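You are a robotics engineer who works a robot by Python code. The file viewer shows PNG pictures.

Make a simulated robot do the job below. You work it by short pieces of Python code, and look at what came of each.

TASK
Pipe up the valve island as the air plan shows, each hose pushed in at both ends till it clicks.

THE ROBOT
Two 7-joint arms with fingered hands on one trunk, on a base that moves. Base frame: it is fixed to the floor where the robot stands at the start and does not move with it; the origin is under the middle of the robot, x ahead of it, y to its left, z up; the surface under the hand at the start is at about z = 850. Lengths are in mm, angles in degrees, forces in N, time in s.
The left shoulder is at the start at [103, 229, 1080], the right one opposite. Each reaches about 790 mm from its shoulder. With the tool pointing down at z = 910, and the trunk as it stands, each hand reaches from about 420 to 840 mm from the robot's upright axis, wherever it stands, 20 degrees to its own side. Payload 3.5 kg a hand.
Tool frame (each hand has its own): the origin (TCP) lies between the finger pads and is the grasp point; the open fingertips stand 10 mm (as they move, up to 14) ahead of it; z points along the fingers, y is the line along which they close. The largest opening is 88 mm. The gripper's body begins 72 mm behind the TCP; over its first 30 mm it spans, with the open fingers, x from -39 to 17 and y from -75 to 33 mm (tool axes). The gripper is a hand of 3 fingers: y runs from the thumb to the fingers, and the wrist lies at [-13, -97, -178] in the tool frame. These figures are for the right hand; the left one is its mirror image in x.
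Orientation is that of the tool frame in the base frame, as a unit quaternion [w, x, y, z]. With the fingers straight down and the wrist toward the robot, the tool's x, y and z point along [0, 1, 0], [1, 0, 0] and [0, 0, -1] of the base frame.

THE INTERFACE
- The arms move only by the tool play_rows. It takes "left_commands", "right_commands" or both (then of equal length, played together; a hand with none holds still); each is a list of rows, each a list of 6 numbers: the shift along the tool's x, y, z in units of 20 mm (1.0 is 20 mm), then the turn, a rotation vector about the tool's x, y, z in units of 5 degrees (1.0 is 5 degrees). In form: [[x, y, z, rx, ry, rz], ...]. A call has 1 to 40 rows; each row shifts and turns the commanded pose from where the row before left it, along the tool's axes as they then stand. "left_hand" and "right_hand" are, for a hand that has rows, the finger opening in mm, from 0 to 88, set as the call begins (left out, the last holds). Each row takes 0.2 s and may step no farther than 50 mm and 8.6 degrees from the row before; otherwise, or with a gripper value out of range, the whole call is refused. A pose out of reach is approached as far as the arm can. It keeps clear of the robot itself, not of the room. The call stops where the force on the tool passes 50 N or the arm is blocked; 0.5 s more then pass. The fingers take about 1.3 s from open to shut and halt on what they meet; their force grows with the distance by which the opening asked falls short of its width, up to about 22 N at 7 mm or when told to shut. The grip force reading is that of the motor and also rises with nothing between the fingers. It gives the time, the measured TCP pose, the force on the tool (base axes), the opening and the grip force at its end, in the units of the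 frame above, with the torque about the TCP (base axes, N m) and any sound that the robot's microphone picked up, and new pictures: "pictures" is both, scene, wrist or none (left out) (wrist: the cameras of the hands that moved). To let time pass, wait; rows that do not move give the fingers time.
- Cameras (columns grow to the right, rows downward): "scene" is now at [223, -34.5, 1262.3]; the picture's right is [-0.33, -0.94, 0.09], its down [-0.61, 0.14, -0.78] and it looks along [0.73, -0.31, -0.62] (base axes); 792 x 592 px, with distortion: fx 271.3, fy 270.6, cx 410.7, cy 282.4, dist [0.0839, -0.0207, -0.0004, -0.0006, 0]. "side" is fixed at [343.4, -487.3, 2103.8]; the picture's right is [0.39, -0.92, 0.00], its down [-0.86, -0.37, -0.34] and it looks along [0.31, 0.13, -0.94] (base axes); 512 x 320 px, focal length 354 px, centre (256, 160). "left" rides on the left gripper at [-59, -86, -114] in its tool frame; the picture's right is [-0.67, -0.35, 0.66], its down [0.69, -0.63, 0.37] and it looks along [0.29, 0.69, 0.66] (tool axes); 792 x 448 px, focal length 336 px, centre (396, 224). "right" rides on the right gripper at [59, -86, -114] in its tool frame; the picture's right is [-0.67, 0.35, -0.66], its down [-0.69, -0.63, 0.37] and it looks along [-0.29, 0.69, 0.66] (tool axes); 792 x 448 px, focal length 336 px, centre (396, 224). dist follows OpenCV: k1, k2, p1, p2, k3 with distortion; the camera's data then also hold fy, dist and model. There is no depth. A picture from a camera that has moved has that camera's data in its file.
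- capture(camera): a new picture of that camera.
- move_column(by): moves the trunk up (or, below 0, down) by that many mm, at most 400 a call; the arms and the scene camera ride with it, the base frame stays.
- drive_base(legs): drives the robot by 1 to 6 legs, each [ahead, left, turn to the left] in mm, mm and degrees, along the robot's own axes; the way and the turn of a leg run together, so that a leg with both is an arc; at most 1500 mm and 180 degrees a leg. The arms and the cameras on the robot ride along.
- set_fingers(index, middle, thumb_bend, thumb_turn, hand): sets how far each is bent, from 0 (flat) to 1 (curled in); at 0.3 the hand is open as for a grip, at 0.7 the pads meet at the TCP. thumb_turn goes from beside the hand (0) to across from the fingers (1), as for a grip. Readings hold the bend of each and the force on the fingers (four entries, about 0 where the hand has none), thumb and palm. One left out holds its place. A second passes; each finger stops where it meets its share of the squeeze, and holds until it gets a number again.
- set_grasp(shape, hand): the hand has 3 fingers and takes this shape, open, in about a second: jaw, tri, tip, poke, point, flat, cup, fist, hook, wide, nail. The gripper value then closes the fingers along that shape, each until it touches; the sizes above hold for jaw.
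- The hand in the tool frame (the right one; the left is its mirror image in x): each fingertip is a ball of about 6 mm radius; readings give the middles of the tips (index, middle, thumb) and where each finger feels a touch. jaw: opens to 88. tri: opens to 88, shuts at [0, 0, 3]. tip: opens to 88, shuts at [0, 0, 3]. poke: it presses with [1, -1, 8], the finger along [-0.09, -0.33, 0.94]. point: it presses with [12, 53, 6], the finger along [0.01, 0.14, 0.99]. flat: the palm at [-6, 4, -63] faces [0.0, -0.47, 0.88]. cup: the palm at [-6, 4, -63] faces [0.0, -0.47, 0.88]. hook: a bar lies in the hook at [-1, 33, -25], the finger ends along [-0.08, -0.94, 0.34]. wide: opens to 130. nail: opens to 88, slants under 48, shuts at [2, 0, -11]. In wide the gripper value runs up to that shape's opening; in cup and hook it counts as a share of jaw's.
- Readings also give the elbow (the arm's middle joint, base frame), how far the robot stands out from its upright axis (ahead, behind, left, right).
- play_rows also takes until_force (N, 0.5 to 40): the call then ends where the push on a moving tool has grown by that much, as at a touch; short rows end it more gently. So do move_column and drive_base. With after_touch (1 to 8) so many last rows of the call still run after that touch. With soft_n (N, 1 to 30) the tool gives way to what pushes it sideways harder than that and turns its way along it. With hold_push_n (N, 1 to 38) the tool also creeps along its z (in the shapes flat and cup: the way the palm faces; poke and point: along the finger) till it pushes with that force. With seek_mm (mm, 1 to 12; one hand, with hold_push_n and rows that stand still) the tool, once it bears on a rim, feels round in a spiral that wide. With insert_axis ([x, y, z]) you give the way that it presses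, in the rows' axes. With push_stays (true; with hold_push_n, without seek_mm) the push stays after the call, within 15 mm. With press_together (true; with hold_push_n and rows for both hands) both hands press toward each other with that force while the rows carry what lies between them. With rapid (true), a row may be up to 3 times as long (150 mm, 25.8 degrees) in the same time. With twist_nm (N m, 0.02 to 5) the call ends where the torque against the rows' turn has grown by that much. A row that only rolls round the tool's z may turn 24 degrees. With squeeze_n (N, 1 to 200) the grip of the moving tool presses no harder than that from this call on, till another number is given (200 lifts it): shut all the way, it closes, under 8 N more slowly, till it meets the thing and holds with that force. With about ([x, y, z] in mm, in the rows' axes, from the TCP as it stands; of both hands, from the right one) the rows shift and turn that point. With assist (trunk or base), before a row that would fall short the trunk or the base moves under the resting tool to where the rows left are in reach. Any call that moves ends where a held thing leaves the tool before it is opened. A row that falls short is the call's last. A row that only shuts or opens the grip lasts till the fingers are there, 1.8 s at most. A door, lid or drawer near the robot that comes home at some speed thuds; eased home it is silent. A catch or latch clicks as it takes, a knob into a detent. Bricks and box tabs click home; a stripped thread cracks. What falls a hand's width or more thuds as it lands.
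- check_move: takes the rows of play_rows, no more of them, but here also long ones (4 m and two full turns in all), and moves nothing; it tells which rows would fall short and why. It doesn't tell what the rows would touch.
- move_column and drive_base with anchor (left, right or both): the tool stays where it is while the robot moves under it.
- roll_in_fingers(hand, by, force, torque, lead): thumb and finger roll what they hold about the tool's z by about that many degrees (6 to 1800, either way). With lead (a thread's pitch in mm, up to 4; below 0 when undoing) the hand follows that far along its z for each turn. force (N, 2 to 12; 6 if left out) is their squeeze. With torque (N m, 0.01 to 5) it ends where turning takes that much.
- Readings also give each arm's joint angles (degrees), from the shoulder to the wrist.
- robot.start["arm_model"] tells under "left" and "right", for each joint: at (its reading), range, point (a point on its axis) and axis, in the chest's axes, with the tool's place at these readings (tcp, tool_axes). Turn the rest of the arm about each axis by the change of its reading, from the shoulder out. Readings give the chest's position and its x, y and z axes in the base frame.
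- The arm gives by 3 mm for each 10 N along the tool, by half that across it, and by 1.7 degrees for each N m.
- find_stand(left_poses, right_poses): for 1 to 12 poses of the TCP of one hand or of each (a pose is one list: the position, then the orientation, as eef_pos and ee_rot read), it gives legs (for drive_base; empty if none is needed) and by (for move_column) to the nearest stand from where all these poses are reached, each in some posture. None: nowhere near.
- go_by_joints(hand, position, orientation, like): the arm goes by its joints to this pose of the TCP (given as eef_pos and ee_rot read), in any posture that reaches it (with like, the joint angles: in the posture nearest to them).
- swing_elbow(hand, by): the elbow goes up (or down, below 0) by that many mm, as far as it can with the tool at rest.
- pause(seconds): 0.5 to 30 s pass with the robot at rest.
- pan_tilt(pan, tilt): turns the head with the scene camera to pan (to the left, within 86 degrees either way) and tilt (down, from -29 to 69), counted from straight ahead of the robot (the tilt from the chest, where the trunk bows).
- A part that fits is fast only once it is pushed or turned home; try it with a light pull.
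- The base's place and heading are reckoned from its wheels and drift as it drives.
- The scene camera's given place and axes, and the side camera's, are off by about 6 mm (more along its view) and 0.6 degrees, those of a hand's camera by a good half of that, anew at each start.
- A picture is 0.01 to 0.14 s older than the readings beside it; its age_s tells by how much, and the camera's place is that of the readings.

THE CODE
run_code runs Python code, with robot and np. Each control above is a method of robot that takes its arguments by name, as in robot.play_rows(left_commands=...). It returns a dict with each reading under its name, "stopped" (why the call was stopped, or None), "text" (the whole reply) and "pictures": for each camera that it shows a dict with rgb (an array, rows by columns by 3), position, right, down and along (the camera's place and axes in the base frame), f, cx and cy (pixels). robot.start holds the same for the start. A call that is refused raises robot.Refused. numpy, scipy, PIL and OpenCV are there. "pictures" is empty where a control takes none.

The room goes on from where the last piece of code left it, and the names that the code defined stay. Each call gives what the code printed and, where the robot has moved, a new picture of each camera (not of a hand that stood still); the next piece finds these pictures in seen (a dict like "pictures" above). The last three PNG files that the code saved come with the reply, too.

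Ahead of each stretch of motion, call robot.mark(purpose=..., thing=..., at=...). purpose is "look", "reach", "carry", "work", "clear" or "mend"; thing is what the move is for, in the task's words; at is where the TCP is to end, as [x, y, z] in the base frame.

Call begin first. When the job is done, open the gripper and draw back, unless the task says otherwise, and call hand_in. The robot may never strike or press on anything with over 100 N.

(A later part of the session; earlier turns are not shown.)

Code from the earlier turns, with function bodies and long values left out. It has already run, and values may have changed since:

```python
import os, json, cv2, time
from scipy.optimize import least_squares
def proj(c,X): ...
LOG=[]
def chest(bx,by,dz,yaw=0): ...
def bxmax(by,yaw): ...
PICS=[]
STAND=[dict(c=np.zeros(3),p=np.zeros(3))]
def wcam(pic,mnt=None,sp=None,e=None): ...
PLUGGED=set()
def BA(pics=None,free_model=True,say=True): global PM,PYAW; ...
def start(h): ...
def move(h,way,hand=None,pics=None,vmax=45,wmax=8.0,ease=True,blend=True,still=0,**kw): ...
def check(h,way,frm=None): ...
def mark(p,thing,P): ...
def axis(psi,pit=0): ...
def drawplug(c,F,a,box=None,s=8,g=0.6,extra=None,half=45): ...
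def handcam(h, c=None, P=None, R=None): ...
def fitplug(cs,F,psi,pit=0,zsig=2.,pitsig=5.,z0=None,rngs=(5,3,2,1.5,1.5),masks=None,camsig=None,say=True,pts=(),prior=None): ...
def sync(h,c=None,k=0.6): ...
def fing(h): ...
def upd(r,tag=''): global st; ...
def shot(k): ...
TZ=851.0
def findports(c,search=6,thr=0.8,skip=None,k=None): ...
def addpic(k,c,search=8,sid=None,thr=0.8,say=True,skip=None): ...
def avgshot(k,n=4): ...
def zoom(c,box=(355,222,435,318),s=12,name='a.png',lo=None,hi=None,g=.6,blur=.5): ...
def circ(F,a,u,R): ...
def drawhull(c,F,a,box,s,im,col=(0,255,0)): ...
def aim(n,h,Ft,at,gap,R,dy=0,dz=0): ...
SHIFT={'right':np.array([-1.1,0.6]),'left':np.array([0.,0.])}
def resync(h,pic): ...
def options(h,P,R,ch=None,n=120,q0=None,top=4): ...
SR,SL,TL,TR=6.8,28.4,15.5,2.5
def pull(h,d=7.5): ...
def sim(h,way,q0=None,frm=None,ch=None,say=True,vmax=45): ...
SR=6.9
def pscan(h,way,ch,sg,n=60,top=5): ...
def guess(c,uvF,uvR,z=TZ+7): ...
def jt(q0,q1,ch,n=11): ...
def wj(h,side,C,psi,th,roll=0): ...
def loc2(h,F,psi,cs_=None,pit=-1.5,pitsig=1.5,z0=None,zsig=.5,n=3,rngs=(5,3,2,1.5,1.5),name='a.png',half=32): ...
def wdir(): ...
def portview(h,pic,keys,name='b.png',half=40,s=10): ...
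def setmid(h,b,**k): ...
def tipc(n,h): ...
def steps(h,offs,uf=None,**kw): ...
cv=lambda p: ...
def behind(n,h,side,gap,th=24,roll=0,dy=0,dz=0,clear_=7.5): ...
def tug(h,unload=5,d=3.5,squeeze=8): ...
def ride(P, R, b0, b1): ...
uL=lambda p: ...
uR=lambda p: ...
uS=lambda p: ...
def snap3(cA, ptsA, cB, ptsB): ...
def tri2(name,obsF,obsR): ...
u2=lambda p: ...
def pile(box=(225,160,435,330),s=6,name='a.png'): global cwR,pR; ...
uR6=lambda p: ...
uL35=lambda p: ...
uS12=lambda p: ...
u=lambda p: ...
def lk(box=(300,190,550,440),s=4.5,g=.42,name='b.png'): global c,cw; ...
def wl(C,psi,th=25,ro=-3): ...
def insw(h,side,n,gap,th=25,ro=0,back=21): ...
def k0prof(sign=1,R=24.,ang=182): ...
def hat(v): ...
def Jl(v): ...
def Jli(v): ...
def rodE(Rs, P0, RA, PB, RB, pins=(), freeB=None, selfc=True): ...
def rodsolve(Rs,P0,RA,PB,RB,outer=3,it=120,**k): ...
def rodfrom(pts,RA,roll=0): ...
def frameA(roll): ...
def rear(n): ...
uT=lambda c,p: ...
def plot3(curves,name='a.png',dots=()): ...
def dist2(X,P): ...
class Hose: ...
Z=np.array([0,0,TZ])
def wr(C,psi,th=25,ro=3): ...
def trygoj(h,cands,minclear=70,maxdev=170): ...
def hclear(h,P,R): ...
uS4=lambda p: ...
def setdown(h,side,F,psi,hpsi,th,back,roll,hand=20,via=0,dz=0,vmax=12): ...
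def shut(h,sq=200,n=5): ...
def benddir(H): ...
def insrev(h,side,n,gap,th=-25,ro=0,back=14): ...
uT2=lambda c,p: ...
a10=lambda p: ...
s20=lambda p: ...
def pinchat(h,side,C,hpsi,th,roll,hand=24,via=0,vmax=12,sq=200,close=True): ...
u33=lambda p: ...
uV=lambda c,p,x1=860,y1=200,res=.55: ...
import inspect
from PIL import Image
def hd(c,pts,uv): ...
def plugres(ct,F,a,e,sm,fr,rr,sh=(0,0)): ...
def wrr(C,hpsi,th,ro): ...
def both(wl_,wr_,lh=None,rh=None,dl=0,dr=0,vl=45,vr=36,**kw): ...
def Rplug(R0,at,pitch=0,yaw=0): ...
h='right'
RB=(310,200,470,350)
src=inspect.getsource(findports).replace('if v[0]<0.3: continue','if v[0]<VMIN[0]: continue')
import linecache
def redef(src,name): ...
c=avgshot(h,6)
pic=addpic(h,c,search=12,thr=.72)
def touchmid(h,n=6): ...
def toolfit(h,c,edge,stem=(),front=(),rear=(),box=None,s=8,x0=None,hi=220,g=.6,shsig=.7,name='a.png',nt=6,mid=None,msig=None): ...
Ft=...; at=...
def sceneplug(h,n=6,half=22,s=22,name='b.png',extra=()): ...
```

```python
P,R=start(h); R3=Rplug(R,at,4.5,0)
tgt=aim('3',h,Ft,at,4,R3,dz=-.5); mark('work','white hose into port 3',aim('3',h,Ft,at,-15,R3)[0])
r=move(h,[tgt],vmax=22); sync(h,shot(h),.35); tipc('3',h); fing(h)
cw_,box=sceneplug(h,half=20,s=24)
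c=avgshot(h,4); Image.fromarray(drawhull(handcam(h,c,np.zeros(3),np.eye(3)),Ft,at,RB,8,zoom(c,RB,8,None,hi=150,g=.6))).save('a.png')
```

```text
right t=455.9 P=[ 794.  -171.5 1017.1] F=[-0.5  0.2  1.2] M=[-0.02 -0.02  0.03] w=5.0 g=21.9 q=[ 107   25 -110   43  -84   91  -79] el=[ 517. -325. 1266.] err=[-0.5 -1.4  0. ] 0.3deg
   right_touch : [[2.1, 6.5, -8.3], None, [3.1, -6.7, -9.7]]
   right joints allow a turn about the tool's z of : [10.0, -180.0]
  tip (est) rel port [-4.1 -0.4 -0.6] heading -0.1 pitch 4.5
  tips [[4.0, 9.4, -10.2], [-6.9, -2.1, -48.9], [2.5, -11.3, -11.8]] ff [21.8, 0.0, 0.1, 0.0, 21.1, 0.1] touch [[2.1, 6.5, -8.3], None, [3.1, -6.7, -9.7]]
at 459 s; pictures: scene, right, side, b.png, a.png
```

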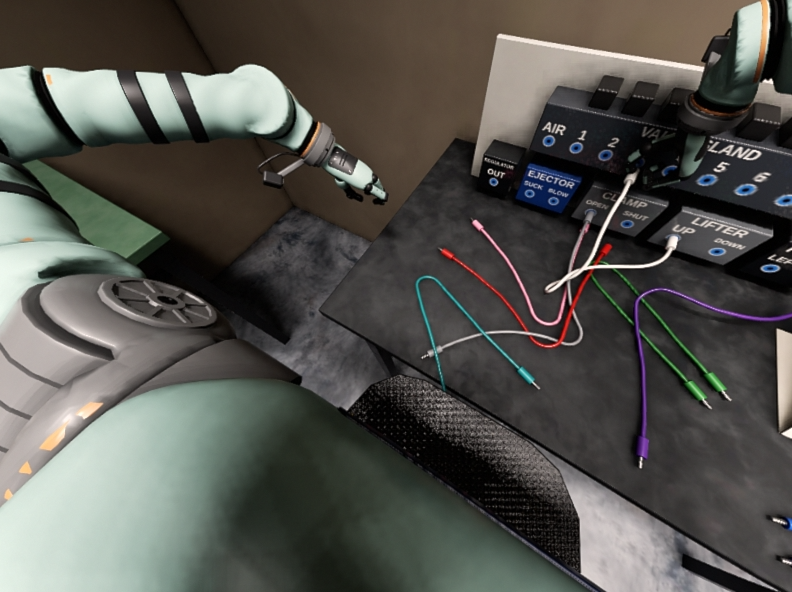

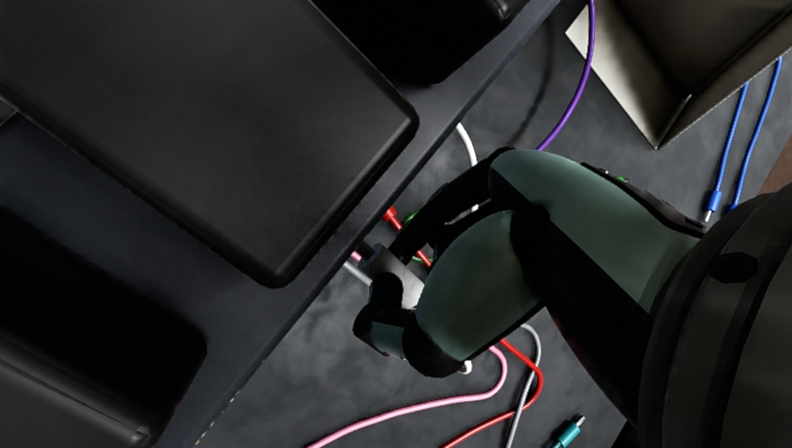

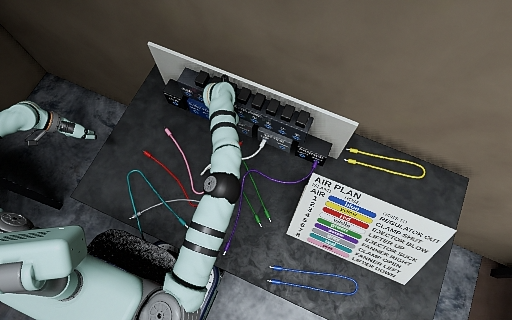

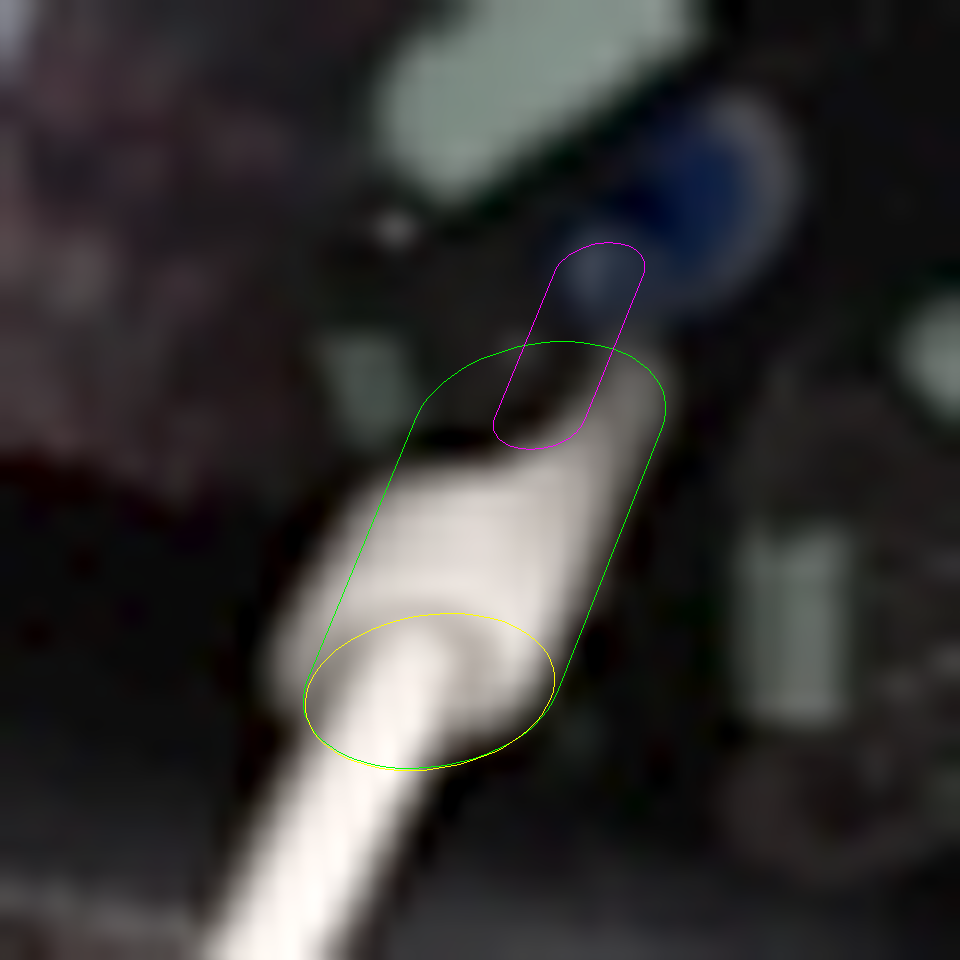

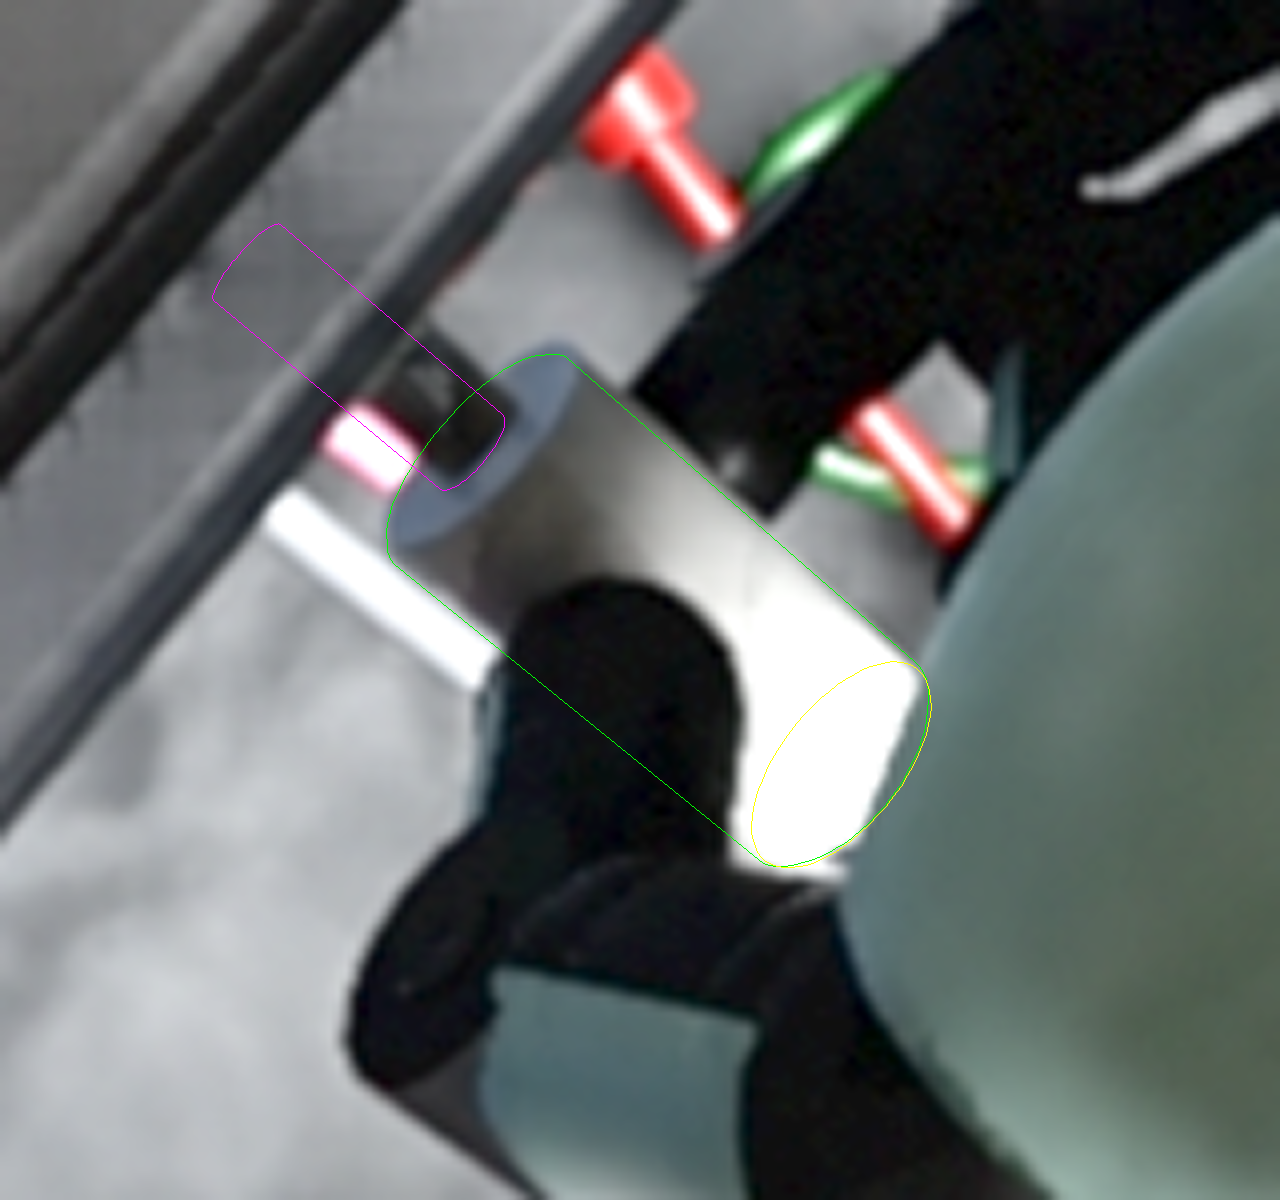

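```python
r=steps(h,[(2,-.2,0),(4,-.2,0),(5.5,-.2,.1),(7,-.2,.3),(9,-.2,.5),(11,-.2,.8),(13,-.2,1.)],uf=4)
sync(h,shot(h),.5); tipc('3',h); cw_,box=sceneplug(h,half=20,s=24)
```

```text
right t=462.7 P=[ 801.7 -170.8 1018.6] F=[-1.6  0.7 -0.3] M=[-0.02 -0.04  0.04] w=6.5 g=22.2 q=[ 106   22 -110   36  -84   93  -84] el=[ 517. -312. 1255.] err=[-5.7  0.   0.6] 0.1deg
  STOPPED: stopped in row 7 (right hand): the force on the tool changed by as much as was asked; the commanded pose now lies on the row's line, as far along as the tool got
   right_touch : [[1.1, 5.2, -8.2], None, [2.7, -8.3, -10.6]]
   right joints allow a turn about the tool's z of : [0.0, -180.0]
   stopped in row 7 (right hand) : the force on the tool changed by as much as was asked; the commanded pose now lies on the row's line, as far along as the tool got
  tips [[4.0, 9.4, -10.2], [-6.9, -2.1, -48.9], [2.5, -11.3, -11.8]] ff [21.4, 0.0, 0.0, 0.0, 21.3, 0.0] touch [[1.1, 5.2, -8.2], None, [2.7, -8.3, -10.6]]
  tip (est) rel port [ 4.3 -0.   0.2] heading -0.2 pitch 4.6
at 463 s; pictures: scene, right, side, b.png
```

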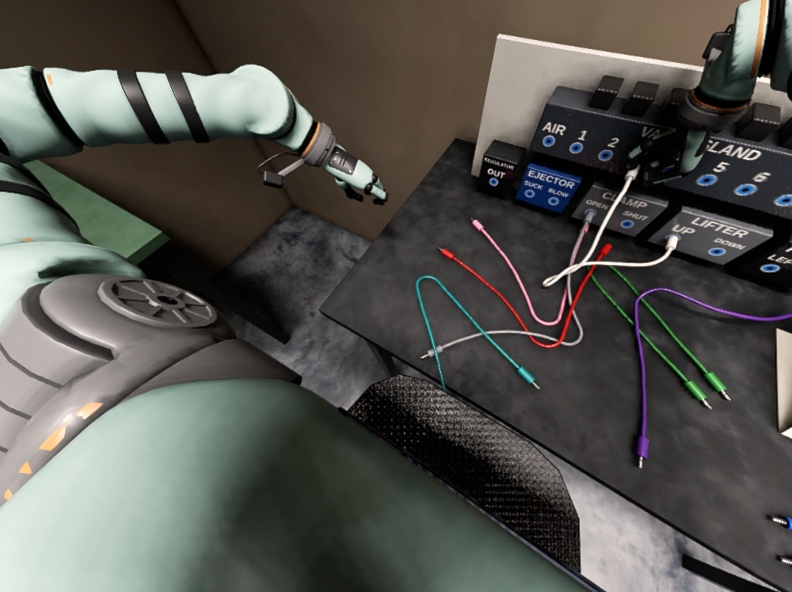

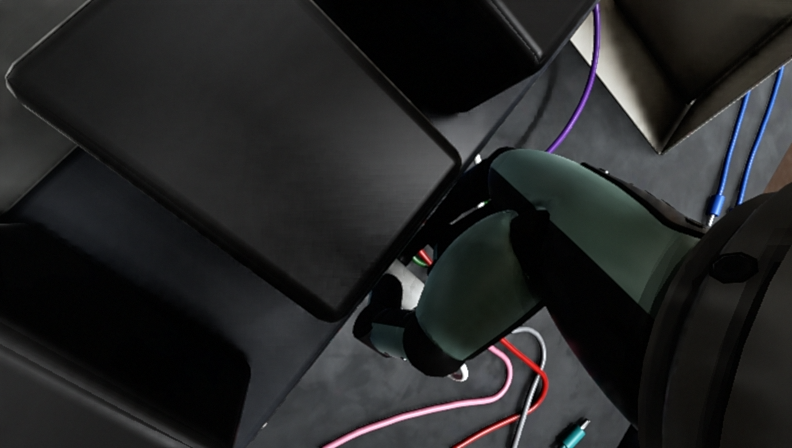

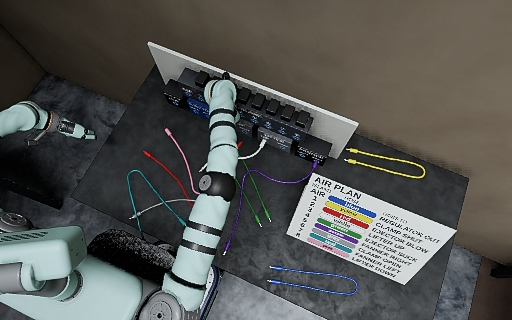

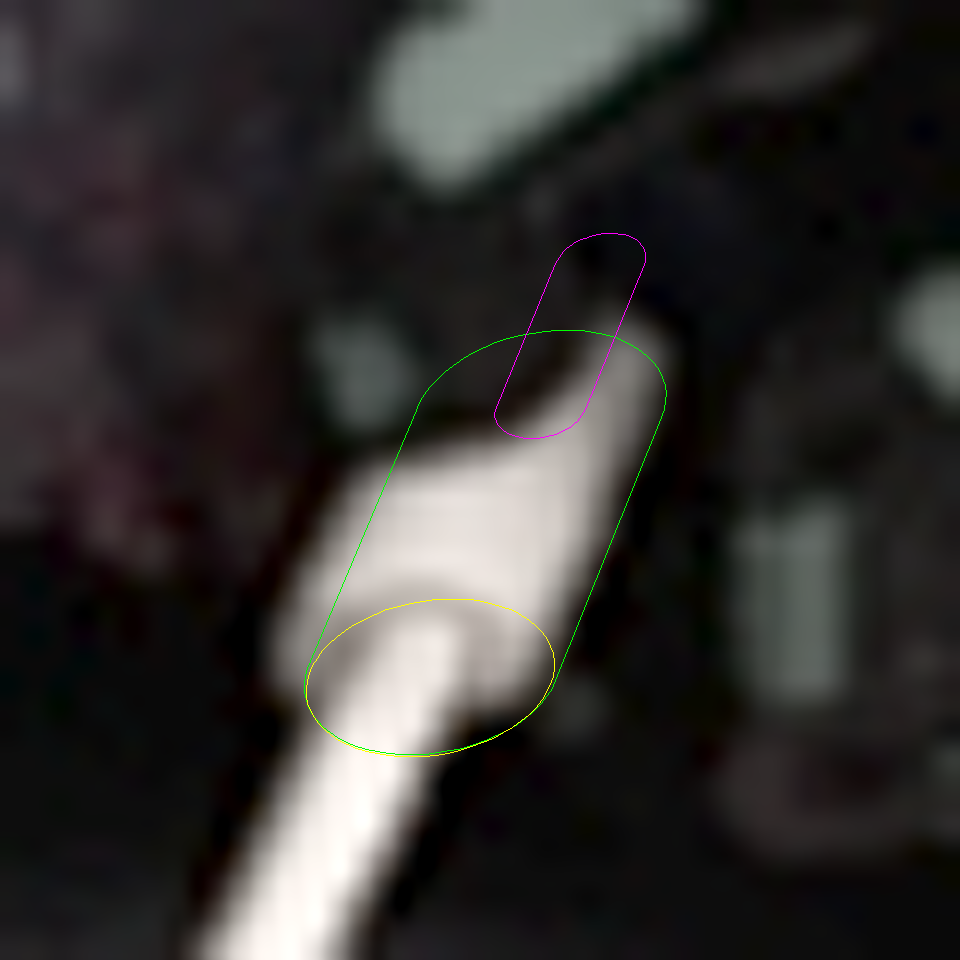

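```python
r=steps(h,[(2,0,.3),(4,0,.7),(6,0,1.1),(8,0,1.5),(10,0,1.7),(12,0,1.8),(13.5,0,1.8)],uf=18)
sync(h,shot(h),.5); tipc('3',h); cw_,box=sceneplug(h,half=20,s=24)
```

```text
right t=464.9 P=[ 816.3 -170.8 1019.7] F=[-14.2  -3.9  -1.7] M=[ 0.04 -0.34 -0.19] w=6.0 g=22.0 q=[ 103   12 -118   14  -78  101  -98] el=[ 514. -267. 1220.] err=[-0.  -0.5  0.1] 0.4deg
   right_touch : [[1.2, 6.0, -7.7], None, [1.1, -6.6, -10.5]]
   right joints allow a turn about the tool's z of : [0.0, 0.0]
   heard : snap
  tips [[1.9, 8.9, -10.2], [-6.9, -2.1, -48.9], [0.9, -11.0, -11.0]] ff [22.9, 0.1, 0.0, 0.0, 23.9, 0.3] touch [[1.2, 6.0, -7.7], None, [1.1, -6.6, -10.5]]
  tip (est) rel port [17.8 -0.4  2. ] heading -0.3 pitch 4.7
at 465 s; pictures: scene, right, side, b.png
```

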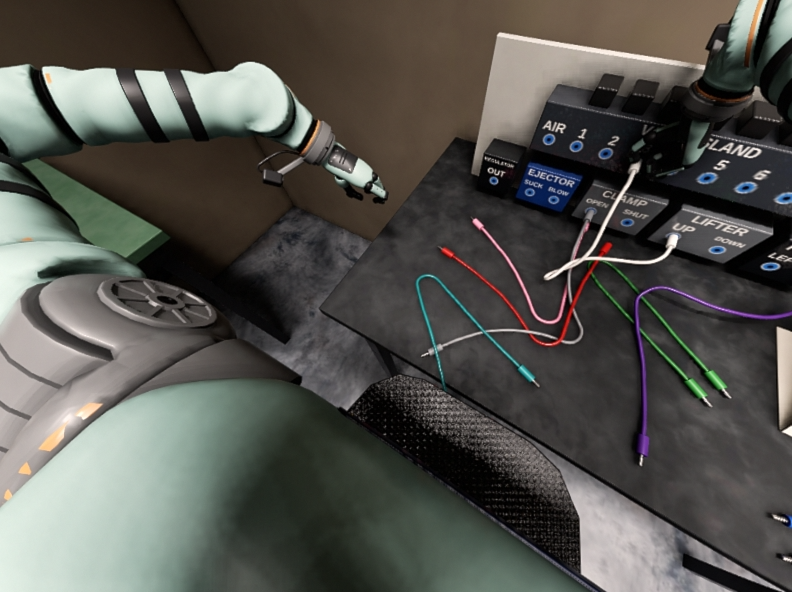

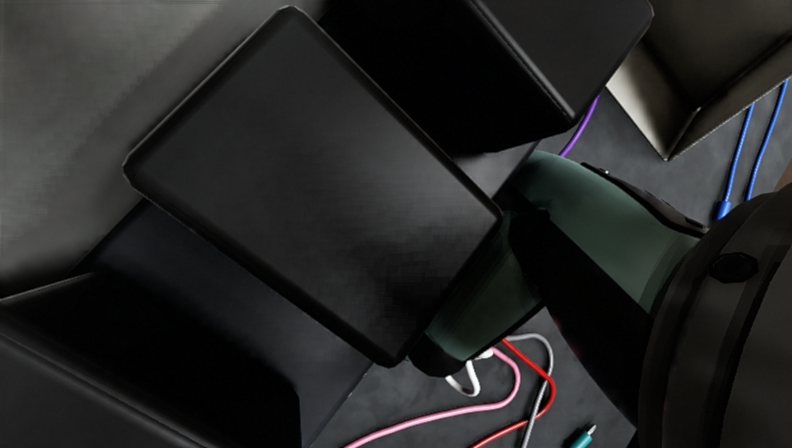

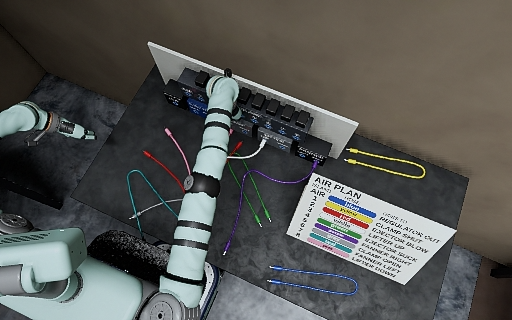

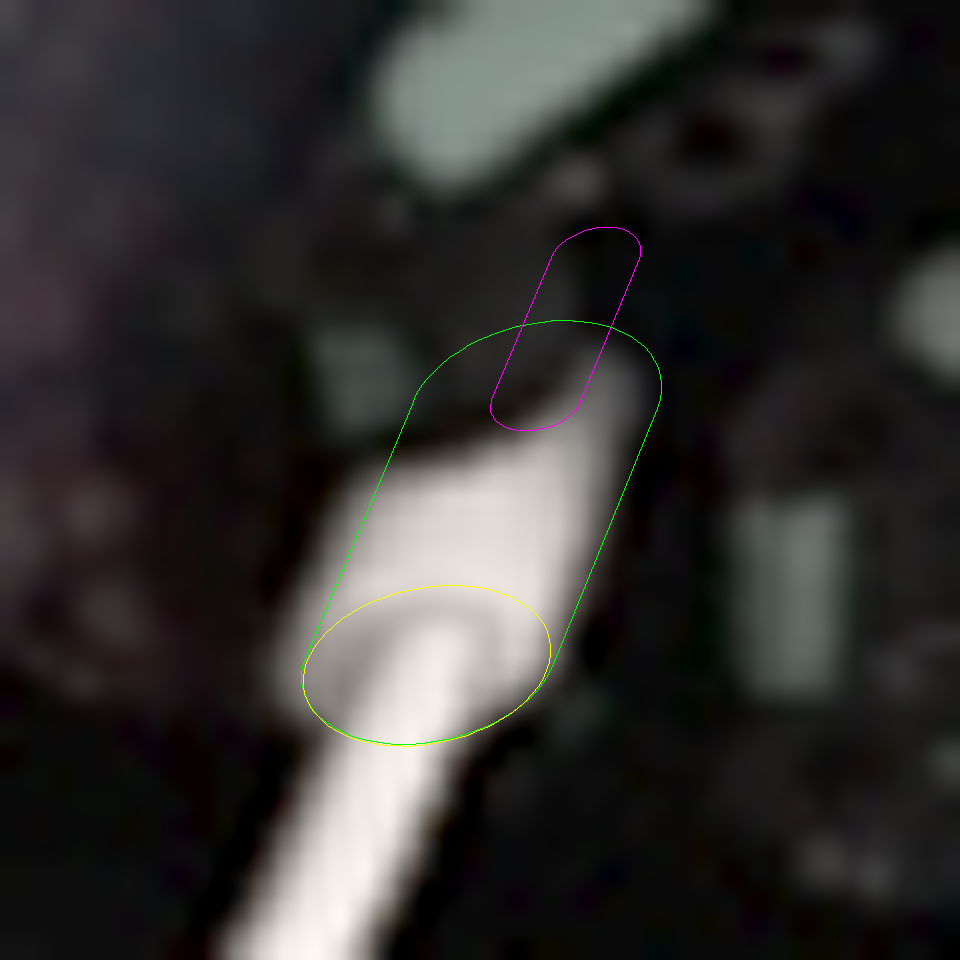

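```python
r=pull(h,5.5)
```

```text
right t=465.9 P=[ 814.2 -170.8 1020. ] F=[ 1.  -1.3  0.6] M=[ 0.02 -0.07  0.  ] w=6.3 g=22.0 q=[ 106   18 -116   28  -77   95  -90] el=[ 520. -290. 1245.] err=[ 3.3 -0.3  0.5] 0.2deg
   right_touch : [[0.5, 4.7, -8.7], None, [2.3, -7.6, -10.7]]
   right joints allow a turn about the tool's z of : [0.0, -170.0]
  tips [[3.3, 7.6, -10.3], [-6.9, -2.1, -48.9], [2.7, -11.6, -11.9]] ff [22.6, 0.0, 0.0, 0.0, 22.0, 0.1] touch [[0.5, 4.7, -8.7], None, [2.3, -7.6, -10.7]]
at 466 s; pictures: scene, side
```

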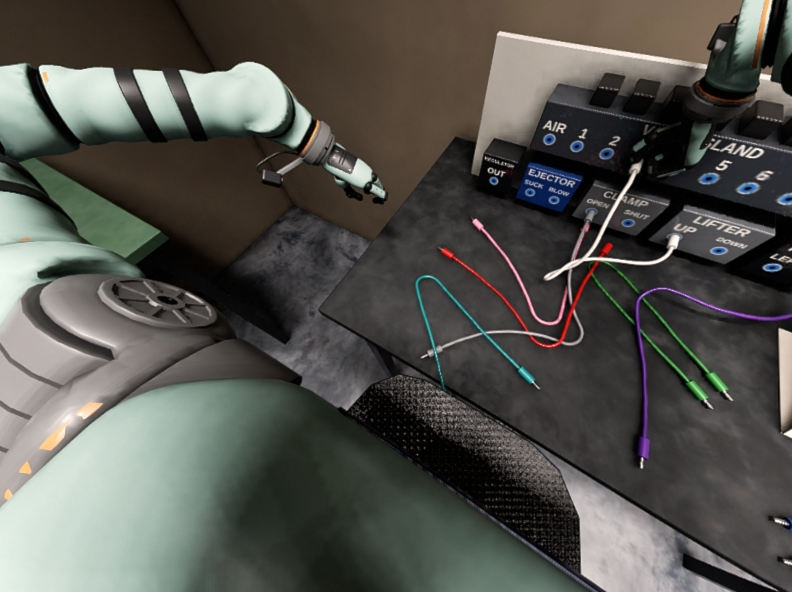

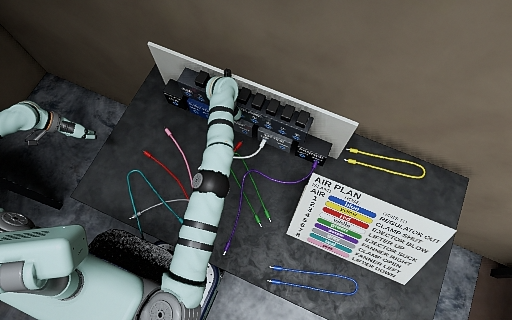

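```python
r=pull(h,3.2)
```

```text
right t=466.8 P=[ 810.7 -170.9 1019.8] F=[9.4 1.  1.5] M=[-0.05 -0.01  0.1 ] w=7.2 g=22.0 q=[ 106   20 -111   31  -83   95  -87] el=[ 517. -300. 1253.] err=[ 3.  -0.4  0.3] 0.5deg
   right_touch : [[0.9, 4.7, -8.6], None, [3.9, -8.9, -11.8]]
   right joints allow a turn about the tool's z of : [0.0, -170.0]
  tips [[3.3, 7.6, -10.3], [-6.9, -2.1, -48.9], [4.4, -11.3, -11.1]] ff [21.9, 0.0, 0.0, 0.0, 22.0, 0.0] touch [[0.9, 4.7, -8.6], None, [3.9, -8.9, -11.8]]
at 467 s; pictures: scene, side
```

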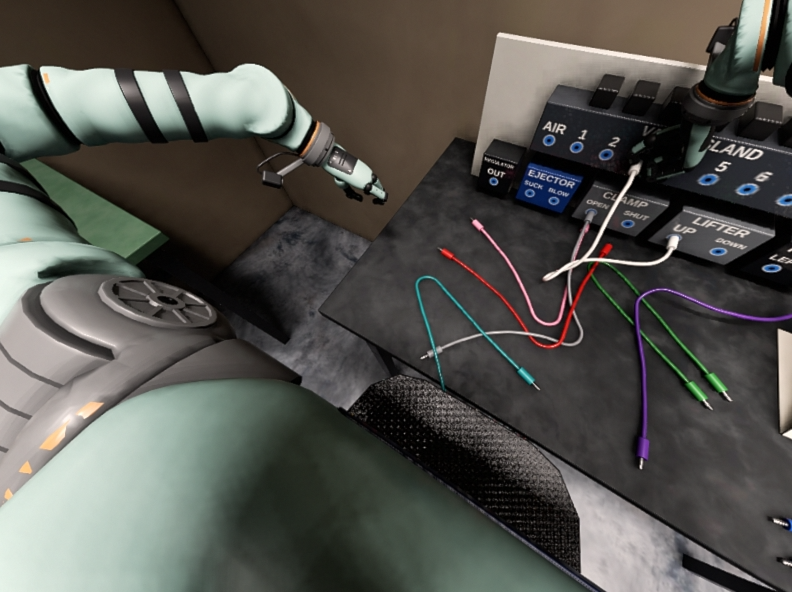

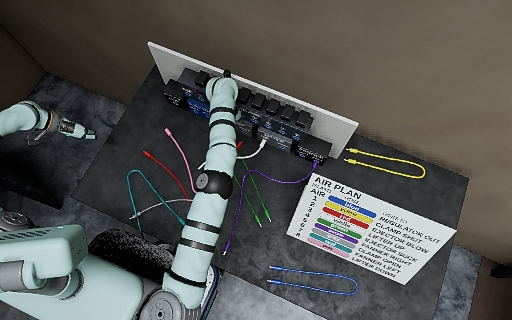

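```python
PLUGGED.add('3')
cs=avgshot('scene',4); cwS=wcam(addpic('scene',cs,say=False))
Ftl,ptl,pit=fitplug([cwS],np.array([441,-178,TZ+7.]),250,0,zsig=.5,pitsig=1.5)
Image.fromarray(drawplug(cwS,Ftl,axis(ptl,pit),half=32)).save('a.png')
C=Ftl-20*axis(ptl)-Z; C[2]=7.5
for by in (-96,-250,-350):
    ch=chest(min(159,bxmax(by,0)),by,130,0)
    for th in (25,):
        way=[wl(C+[0,0,60],ptl-360,th),wl(C,ptl-360,th),wl(C+[20,0,200],ptl-360+15,th),wl([500,by-60,440],-50,th)]
        for sg in (1,-1): print(by,th,sg,pscan('left',way,ch,sg))
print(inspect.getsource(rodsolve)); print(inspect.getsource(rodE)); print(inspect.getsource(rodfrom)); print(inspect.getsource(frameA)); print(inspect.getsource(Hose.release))
```

```text
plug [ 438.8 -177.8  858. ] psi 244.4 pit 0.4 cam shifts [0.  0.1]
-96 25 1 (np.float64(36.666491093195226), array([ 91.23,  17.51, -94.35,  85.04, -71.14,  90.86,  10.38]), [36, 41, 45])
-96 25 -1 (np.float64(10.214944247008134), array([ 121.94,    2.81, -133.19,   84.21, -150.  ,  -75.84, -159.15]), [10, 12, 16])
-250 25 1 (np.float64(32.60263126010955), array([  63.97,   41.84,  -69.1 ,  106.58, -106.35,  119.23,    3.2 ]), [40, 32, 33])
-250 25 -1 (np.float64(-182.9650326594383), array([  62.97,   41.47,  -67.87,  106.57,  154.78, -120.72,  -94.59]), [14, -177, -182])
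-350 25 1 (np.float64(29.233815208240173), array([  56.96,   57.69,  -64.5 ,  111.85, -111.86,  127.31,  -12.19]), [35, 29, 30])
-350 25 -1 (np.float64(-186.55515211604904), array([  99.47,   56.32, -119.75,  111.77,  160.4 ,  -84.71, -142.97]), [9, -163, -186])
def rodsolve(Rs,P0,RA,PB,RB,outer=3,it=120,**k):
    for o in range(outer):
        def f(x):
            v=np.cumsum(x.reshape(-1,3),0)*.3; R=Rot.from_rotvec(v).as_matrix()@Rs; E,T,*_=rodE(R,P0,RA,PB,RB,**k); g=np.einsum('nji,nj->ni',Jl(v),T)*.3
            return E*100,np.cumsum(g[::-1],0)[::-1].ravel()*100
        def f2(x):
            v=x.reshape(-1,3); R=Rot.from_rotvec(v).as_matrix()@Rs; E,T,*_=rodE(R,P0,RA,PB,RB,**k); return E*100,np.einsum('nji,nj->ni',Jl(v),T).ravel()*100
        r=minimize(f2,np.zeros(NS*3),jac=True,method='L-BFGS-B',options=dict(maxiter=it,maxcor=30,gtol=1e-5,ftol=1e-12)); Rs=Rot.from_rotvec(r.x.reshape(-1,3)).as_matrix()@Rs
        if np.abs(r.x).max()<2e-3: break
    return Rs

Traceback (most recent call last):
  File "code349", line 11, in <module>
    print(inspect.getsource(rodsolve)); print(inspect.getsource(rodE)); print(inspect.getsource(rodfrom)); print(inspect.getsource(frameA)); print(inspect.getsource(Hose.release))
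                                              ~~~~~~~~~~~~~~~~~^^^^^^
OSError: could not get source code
at 467 s; pictures: a.png
```

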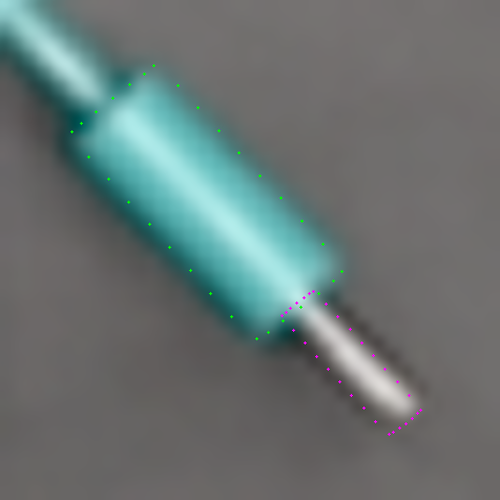

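```python
cur=[]
for roll,col in ((0,(255,255,255)),(180,(255,120,120))):
    P0=np.array([700,-200,TZ+700.]); RA=frameA(roll)
    pts=np.array([[700,-200,TZ+700.],[600,-200,TZ+640],[560,-200,TZ+500],[560,-210,TZ+250]])
    Rs,_,ln=rodfrom(pts,RA); Rs=rodsolve(Rs,P0,RA,None,None,outer=12); X=rodE(Rs,P0,RA,None,None)[2]
    print(roll,'mid',(X[len(X)//2]-P0).round(),'end',(X[-1]-P0).round(),'low',(X[:,2].min()-P0[2]).round(),Rs[-1][:,0].round(2)); cur.append((X-[0,0,320],col))
plot3(cur)
```

```text
(Rs, P0, RA, PB, RB, pins=(), freeB=None, selfc=True)
0 mid [-202.   28. -152.] end [ -49.  -45. -343.] low -343.0 [ 0.47 -0.17 -0.86]
180 mid [-203.  -20. -152.] end [ -47.   47. -343.] low -343.0 [ 0.48  0.15 -0.86]
at 467 s; pictures: a.png
```

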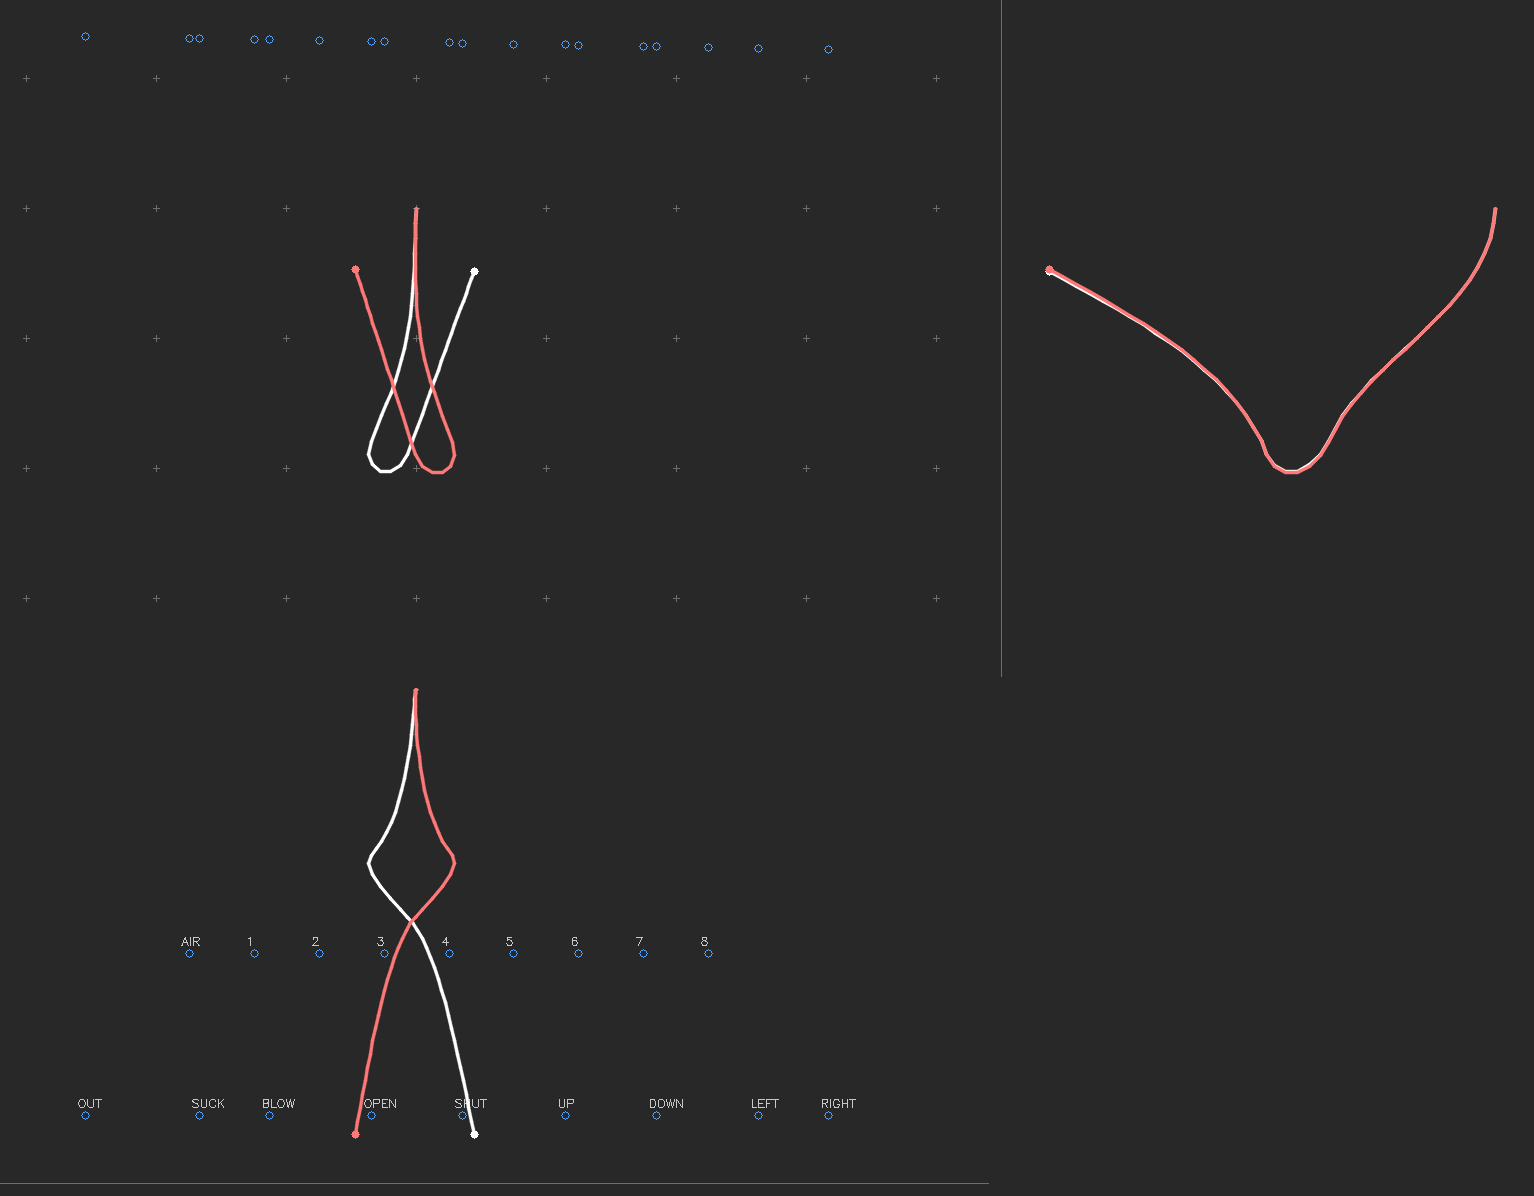

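```python
P,R=start('right')
wR=[(P+np.array([-8,0,0])-16*R[:,2],R),(P+np.array([-45,0,22])-32*R[:,2],R),wr([640,-300,290],165,8,-10),wr([520,-450,270],150,20,0)]
print(check('right',wR)); sim('right',wR)
for Cc,ps in (([470,-90,190],-100),([500,20,220],-80),([520,100,220],-60),(C+[0,0,90],-115.6)):
    print(Cc,ps); o=options('left',*wl(Cc,ps,25),top=2)
```

```text
('every row is in reach', 10)
0 q [ 105   26 -102   41  -94   96  -82] minscore 21 lim 21 arm 132 hand 17 body 208
1 q [ 106   38  -92   62 -104  101  -73] minscore 33 lim 33 arm 152 hand 39 body 226
2 q [ 124   52 -110   86 -108  130  -78] minscore 34 lim 34 arm 199 hand 93 body 235
3 q [ 128   77 -124  107 -117  144  -85] minscore 20 lim 20 arm 204 hand 111 body 251
[470, -90, 190] -100
0 [ 78  37 -62 104 -88 110  30] score 40 elbow [ 505.  223. 1156.] {'arm': 230, 'hand': 165, 'tcp': 143, 'body': 164, 'dev': 244, 'zmin': 993, 'maxj': 227}
1 [106  42 -96 104 -53  84  19] score 40 elbow [ 504.  209. 1287.] {'arm': 238, 'hand': 144, 'tcp': 120, 'body': 167, 'dev': 235, 'zmin': 993, 'maxj': 192}
2 [ 135   28 -134  103 -148  -77 -151] score 13 elbow [ 460.  107. 1399.] {'arm': 237, 'hand': 96, 'tcp': 97, 'body': 132, 'dev': 322, 'zmin': 963, 'maxj': 287}
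[500, 20, 220] -80
0 [  56   46  -30  111 -105  130   34] score 33 elbow [ 446.  304. 1091.] {'arm': 194, 'hand': 165, 'tcp': 144, 'body': 175, 'dev': 239, 'zmin': 993, 'maxj': 244}
1 [ 63  55 -42 112 -91 116  37] score 32 elbow [ 445.  327. 1139.] {'arm': 245, 'hand': 165, 'tcp': 144, 'body': 182, 'dev': 231, 'zmin': 993, 'maxj': 230}
2 [ 135   54 -139  112 -159  -76 -141] score 5 elbow [ 428.  243. 1407.] {'arm': 264, 'hand': 115, 'tcp': 120, 'body': 187, 'dev': 297, 'zmin': 969, 'maxj': 298}
[520, 100, 220] -60
0 [  43   57  -15  112 -104  127   40] score 32 elbow [ 386.  363. 1087.] {'arm': 207, 'hand': 165, 'tcp': 144, 'body': 201, 'dev': 228, 'zmin': 993, 'maxj': 243}
1 [ 49  67 -27 113 -89 112  42] score 31 elbow [ 378.  386. 1136.] {'arm': 262, 'hand': 165, 'tcp': 144, 'body': 210, 'dev': 219, 'zmin': 993, 'maxj': 228}
2 [ 132   -9  141  113  -52 -147 -164] score 6 elbow [ 448.  -30. 1329.] {'arm': 289, 'hand': 165, 'tcp': 144, 'body': 61, 'dev': 632, 'zmin': 993, 'maxj': 192}
[ 447.43 -159.79   97.5 ] -115.6
0 [ 95  20 -93  88 -69  92  11] score 43 elbow [ 522.  114. 1199.] {'arm': 197, 'hand': 109, 'tcp': 90, 'body': 144, 'dev': 258, 'zmin': 939, 'maxj': 208}
1 [ 86  19 -83  88 -83 101  14] score 42 elbow [ 518.  125. 1157.] {'arm': 197, 'hand': 109, 'tcp': 90, 'body': 144, 'dev': 258, 'zmin': 939, 'maxj': 222}
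2 [ 125    6 -131   87 -151  -78 -156] score 13 elbow [ 477.   13. 1318.] {'arm': 205, 'hand': 35, 'tcp': 38, 'body': 101, 'dev': 345, 'zmin': 939, 'maxj': 290}
3 [  71   15  -64   88  154 -123  -83] score 10 elbow [ 496.  125. 1081.] {'arm': 169, 'hand': 99, 'tcp': 86, 'body': 144, 'dev': 49, 'zmin': 936, 'maxj': 85}
at 467 s; pictures: scene, side
```

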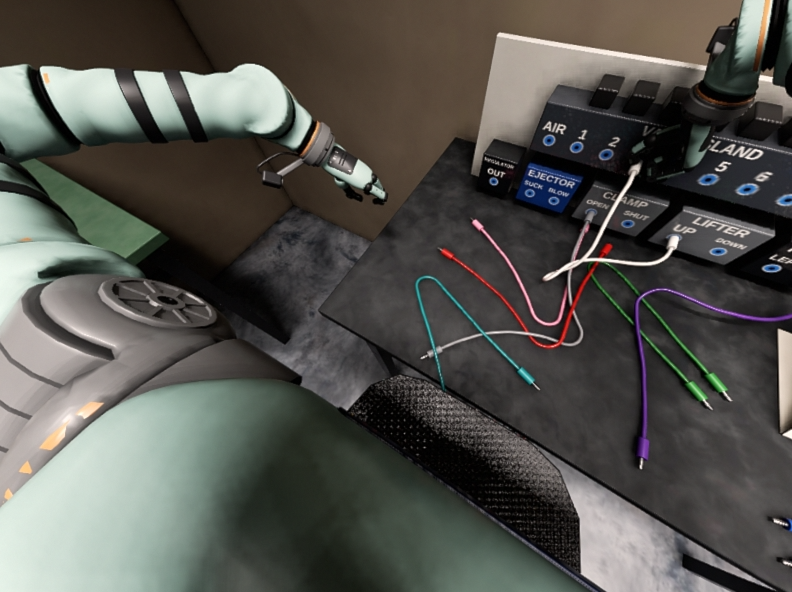

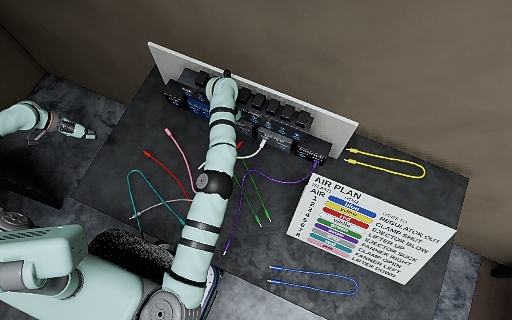

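```python
ps=ptl-360
for th,ro in ((25,-3),(20,0),(22,5)):
    wL=[wl([500,20,130],-60,22),wl(C+[0,5,45],ps,th,ro),wl(C,ps,th,ro),wl(C+[8,0,60],ps+3,th,ro),wl([490,-130,230],-90,th,ro),wl([560,-200,430],-60,th,ro)]
    print(th,ro,check('left',wL)); q,_=sim('left',wL)
by=-610; ch=chest(bxmax(by,0),by,130,0); print(bxmax(by,0))
d=np.array([bxmax(by,0)-159,by+96,0]); frm=(wL[-1][0]+d,wL[-1][1])
w2=[wl([572,-750,400],-60,22),wl([610,-600,300],-40,22),wl([690,-480,180],-10,22),insw('left',-1,'LEFT',40,22,0),insw('left',-1,'LEFT',-16,22,0)]
sim('left',w2,q0=q,frm=frm,ch=ch)
```

```text
25 -3 ('every row is in reach', 27)
0 q [  45   52  -37  117  141 -102  -62] minscore 23 lim 23 arm 175 hand 142 body 199
1 q [  65   13  -65   85  149 -124  -86] minscore 15 lim 15 arm 148 hand 64 body 123
2 q [  58    8  -62   78  142 -130  -88] minscore 19 lim 19 arm 107 hand 19 body 112
3 q [  64   12  -60   84  149 -128  -81] minscore 15 lim 15 arm 128 hand 49 body 121
4 q [  74   26  -46   98  159 -119  -58] minscore 5 lim 5 arm 165 hand 120 body 161
5 q [  96    7  -15   70  150 -138  -17] minscore 5 lim 5 arm 236 hand 243 body 174
20 0 ('every row is in reach', 27)
0 q [  45   52  -37  117  141 -102  -62] minscore 23 lim 23 arm 175 hand 142 body 199
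1 q [  67   13  -66   87  145 -124  -82] minscore 19 lim 19 arm 154 hand 67 body 121
2 q [  59    8  -64   81  139 -129  -84] minscore 22 lim 22 arm 113 hand 22 body 110
3 q [  68   13  -65   87  146 -123  -80] minscore 18 lim 18 arm 143 hand 52 body 119
4 q [  79   27  -51   98  159 -117  -57] minscore 5 lim 5 arm 186 hand 122 body 159
5 q [ 100   10  -22   65  155 -138  -18] minscore 4 lim 4 arm 251 hand 254 body 173
22 5 ('every row is in reach', 27)
0 q [  45   52  -37  117  141 -102  -62] minscore 23 lim 23 arm 175 hand 142 body 199
1 q [  66   15  -67   92  139 -118  -87] minscore 24 lim 24 arm 158 hand 67 body 118
2 q [  56   10  -62   86  132 -127  -86] minscore 28 lim 28 arm 108 hand 22 body 108
3 q [  65   14  -63   92  140 -122  -82] minscore 24 lim 24 arm 136 hand 52 body 117
4 q [  78   27  -49  102  154 -117  -57] minscore 10 lim 10 arm 177 hand 122 body 156
5 q [ 100    9  -21   69  152 -140  -17] minscore 9 lim 9 arm 260 hand 262 body 169
151.17592328303581
0 q [  98   -1  -11   57  142 -142  -22] minscore 17 lim 17 arm 161 hand 173 body 159
1 q [  71   24  -19   90  137 -125  -21] minscore 22 lim 22 arm 123 hand 77 body 187
2 q [  51   32  -14   91  110 -107  -32] minscore 32 lim 32 arm 122 hand -5 body 238
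3 q [ 55  41 -43  72 105 -67 -55] minscore 52 lim 52 arm 137 hand 9 body 253
4 q [ 70  35 -59  47 124 -62 -73] minscore 27 lim 27 arm 87 hand 13 body 255
at 467 s; pictures: scene, side
```

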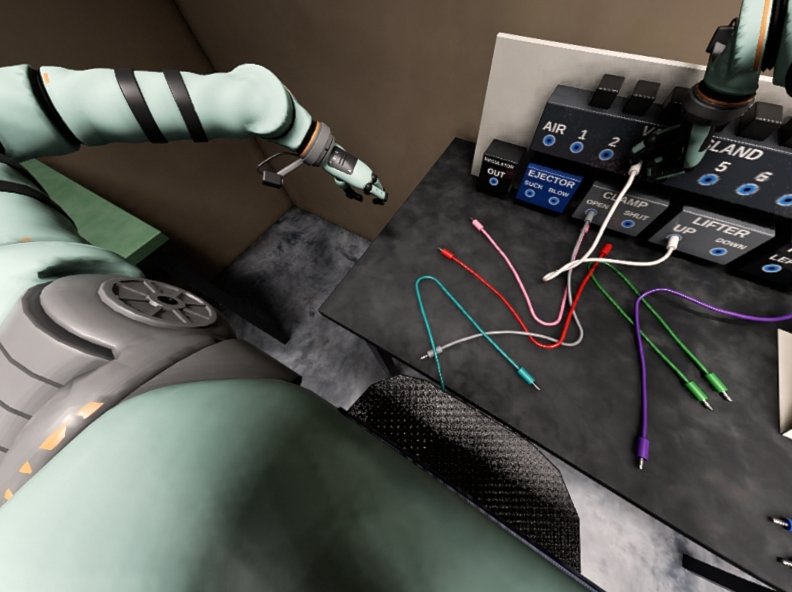

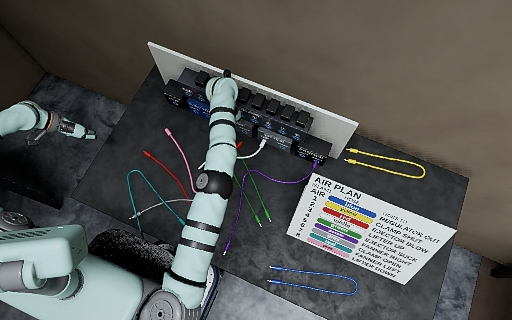

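```python
mark('clear','white hose',wR[-1][0])
r=upd(robot.play_rows(right_commands=[[0]*6]*2,right_hand=22))
r=move('right',wR[:2],vmax=22)
wL=[wl([500,20,130],-60,22),wl(C+[0,3,34],ps,22,0)]
mark('reach','teal hose',wl(C,ps,22,0)[0])
r=both(wL,wR[2:],lh=26,vr=45)
h='left'; cs=avgshot('scene',2); cwS=wcam(addpic('scene',cs,say=False))
F2,p2,pit=loc2(h,Ftl,ptl,None); print(F2-Ftl)
```

```text
right t=472.2 P=[ 759.4 -189.8 1067.3] F=[-0.6  0.6  0.4] M=[ 0.   -0.01 -0.03] w=22.8 g=0.0 q=[ 114   37 -110   63  -84   90  -72] el=[ 498. -371. 1322.] err=[-0.6 -1.  -0.3] 0.4deg
   right joints allow a turn about the tool's z of : [30.0, -210.0]
left t=476.9 P=[ 444.8 -161.1  882. ] F=[ 0.2 -0.2  1.1] M=[ 0.    0.   -0.01] w=26.2 g=0.1 q=[  69   14  -71   86  144 -116  -91] el=[ 484.  125. 1066.] err=[ 0.8  0.1 -0.9] 0.1deg
right t=476.9 P=[ 514.6 -451.2 1111.1] F=[ 0.3 -0.3  0.6] M=[ 0.02 -0.01  0.  ] w=22.8 g=0.0 q=[ 135   74 -134  106 -109  136  -82] el=[ 373. -529. 1392.] err=[-0.3 -2.8 -0.1] 0.1deg
plug [ 438.7 -177.9  858.1] psi 249.9 pit -1.7 cam shifts [-0. -0.]
[-0.09 -0.07  0.16]
at 477 s; pictures: scene, right, left, side, a.png
```

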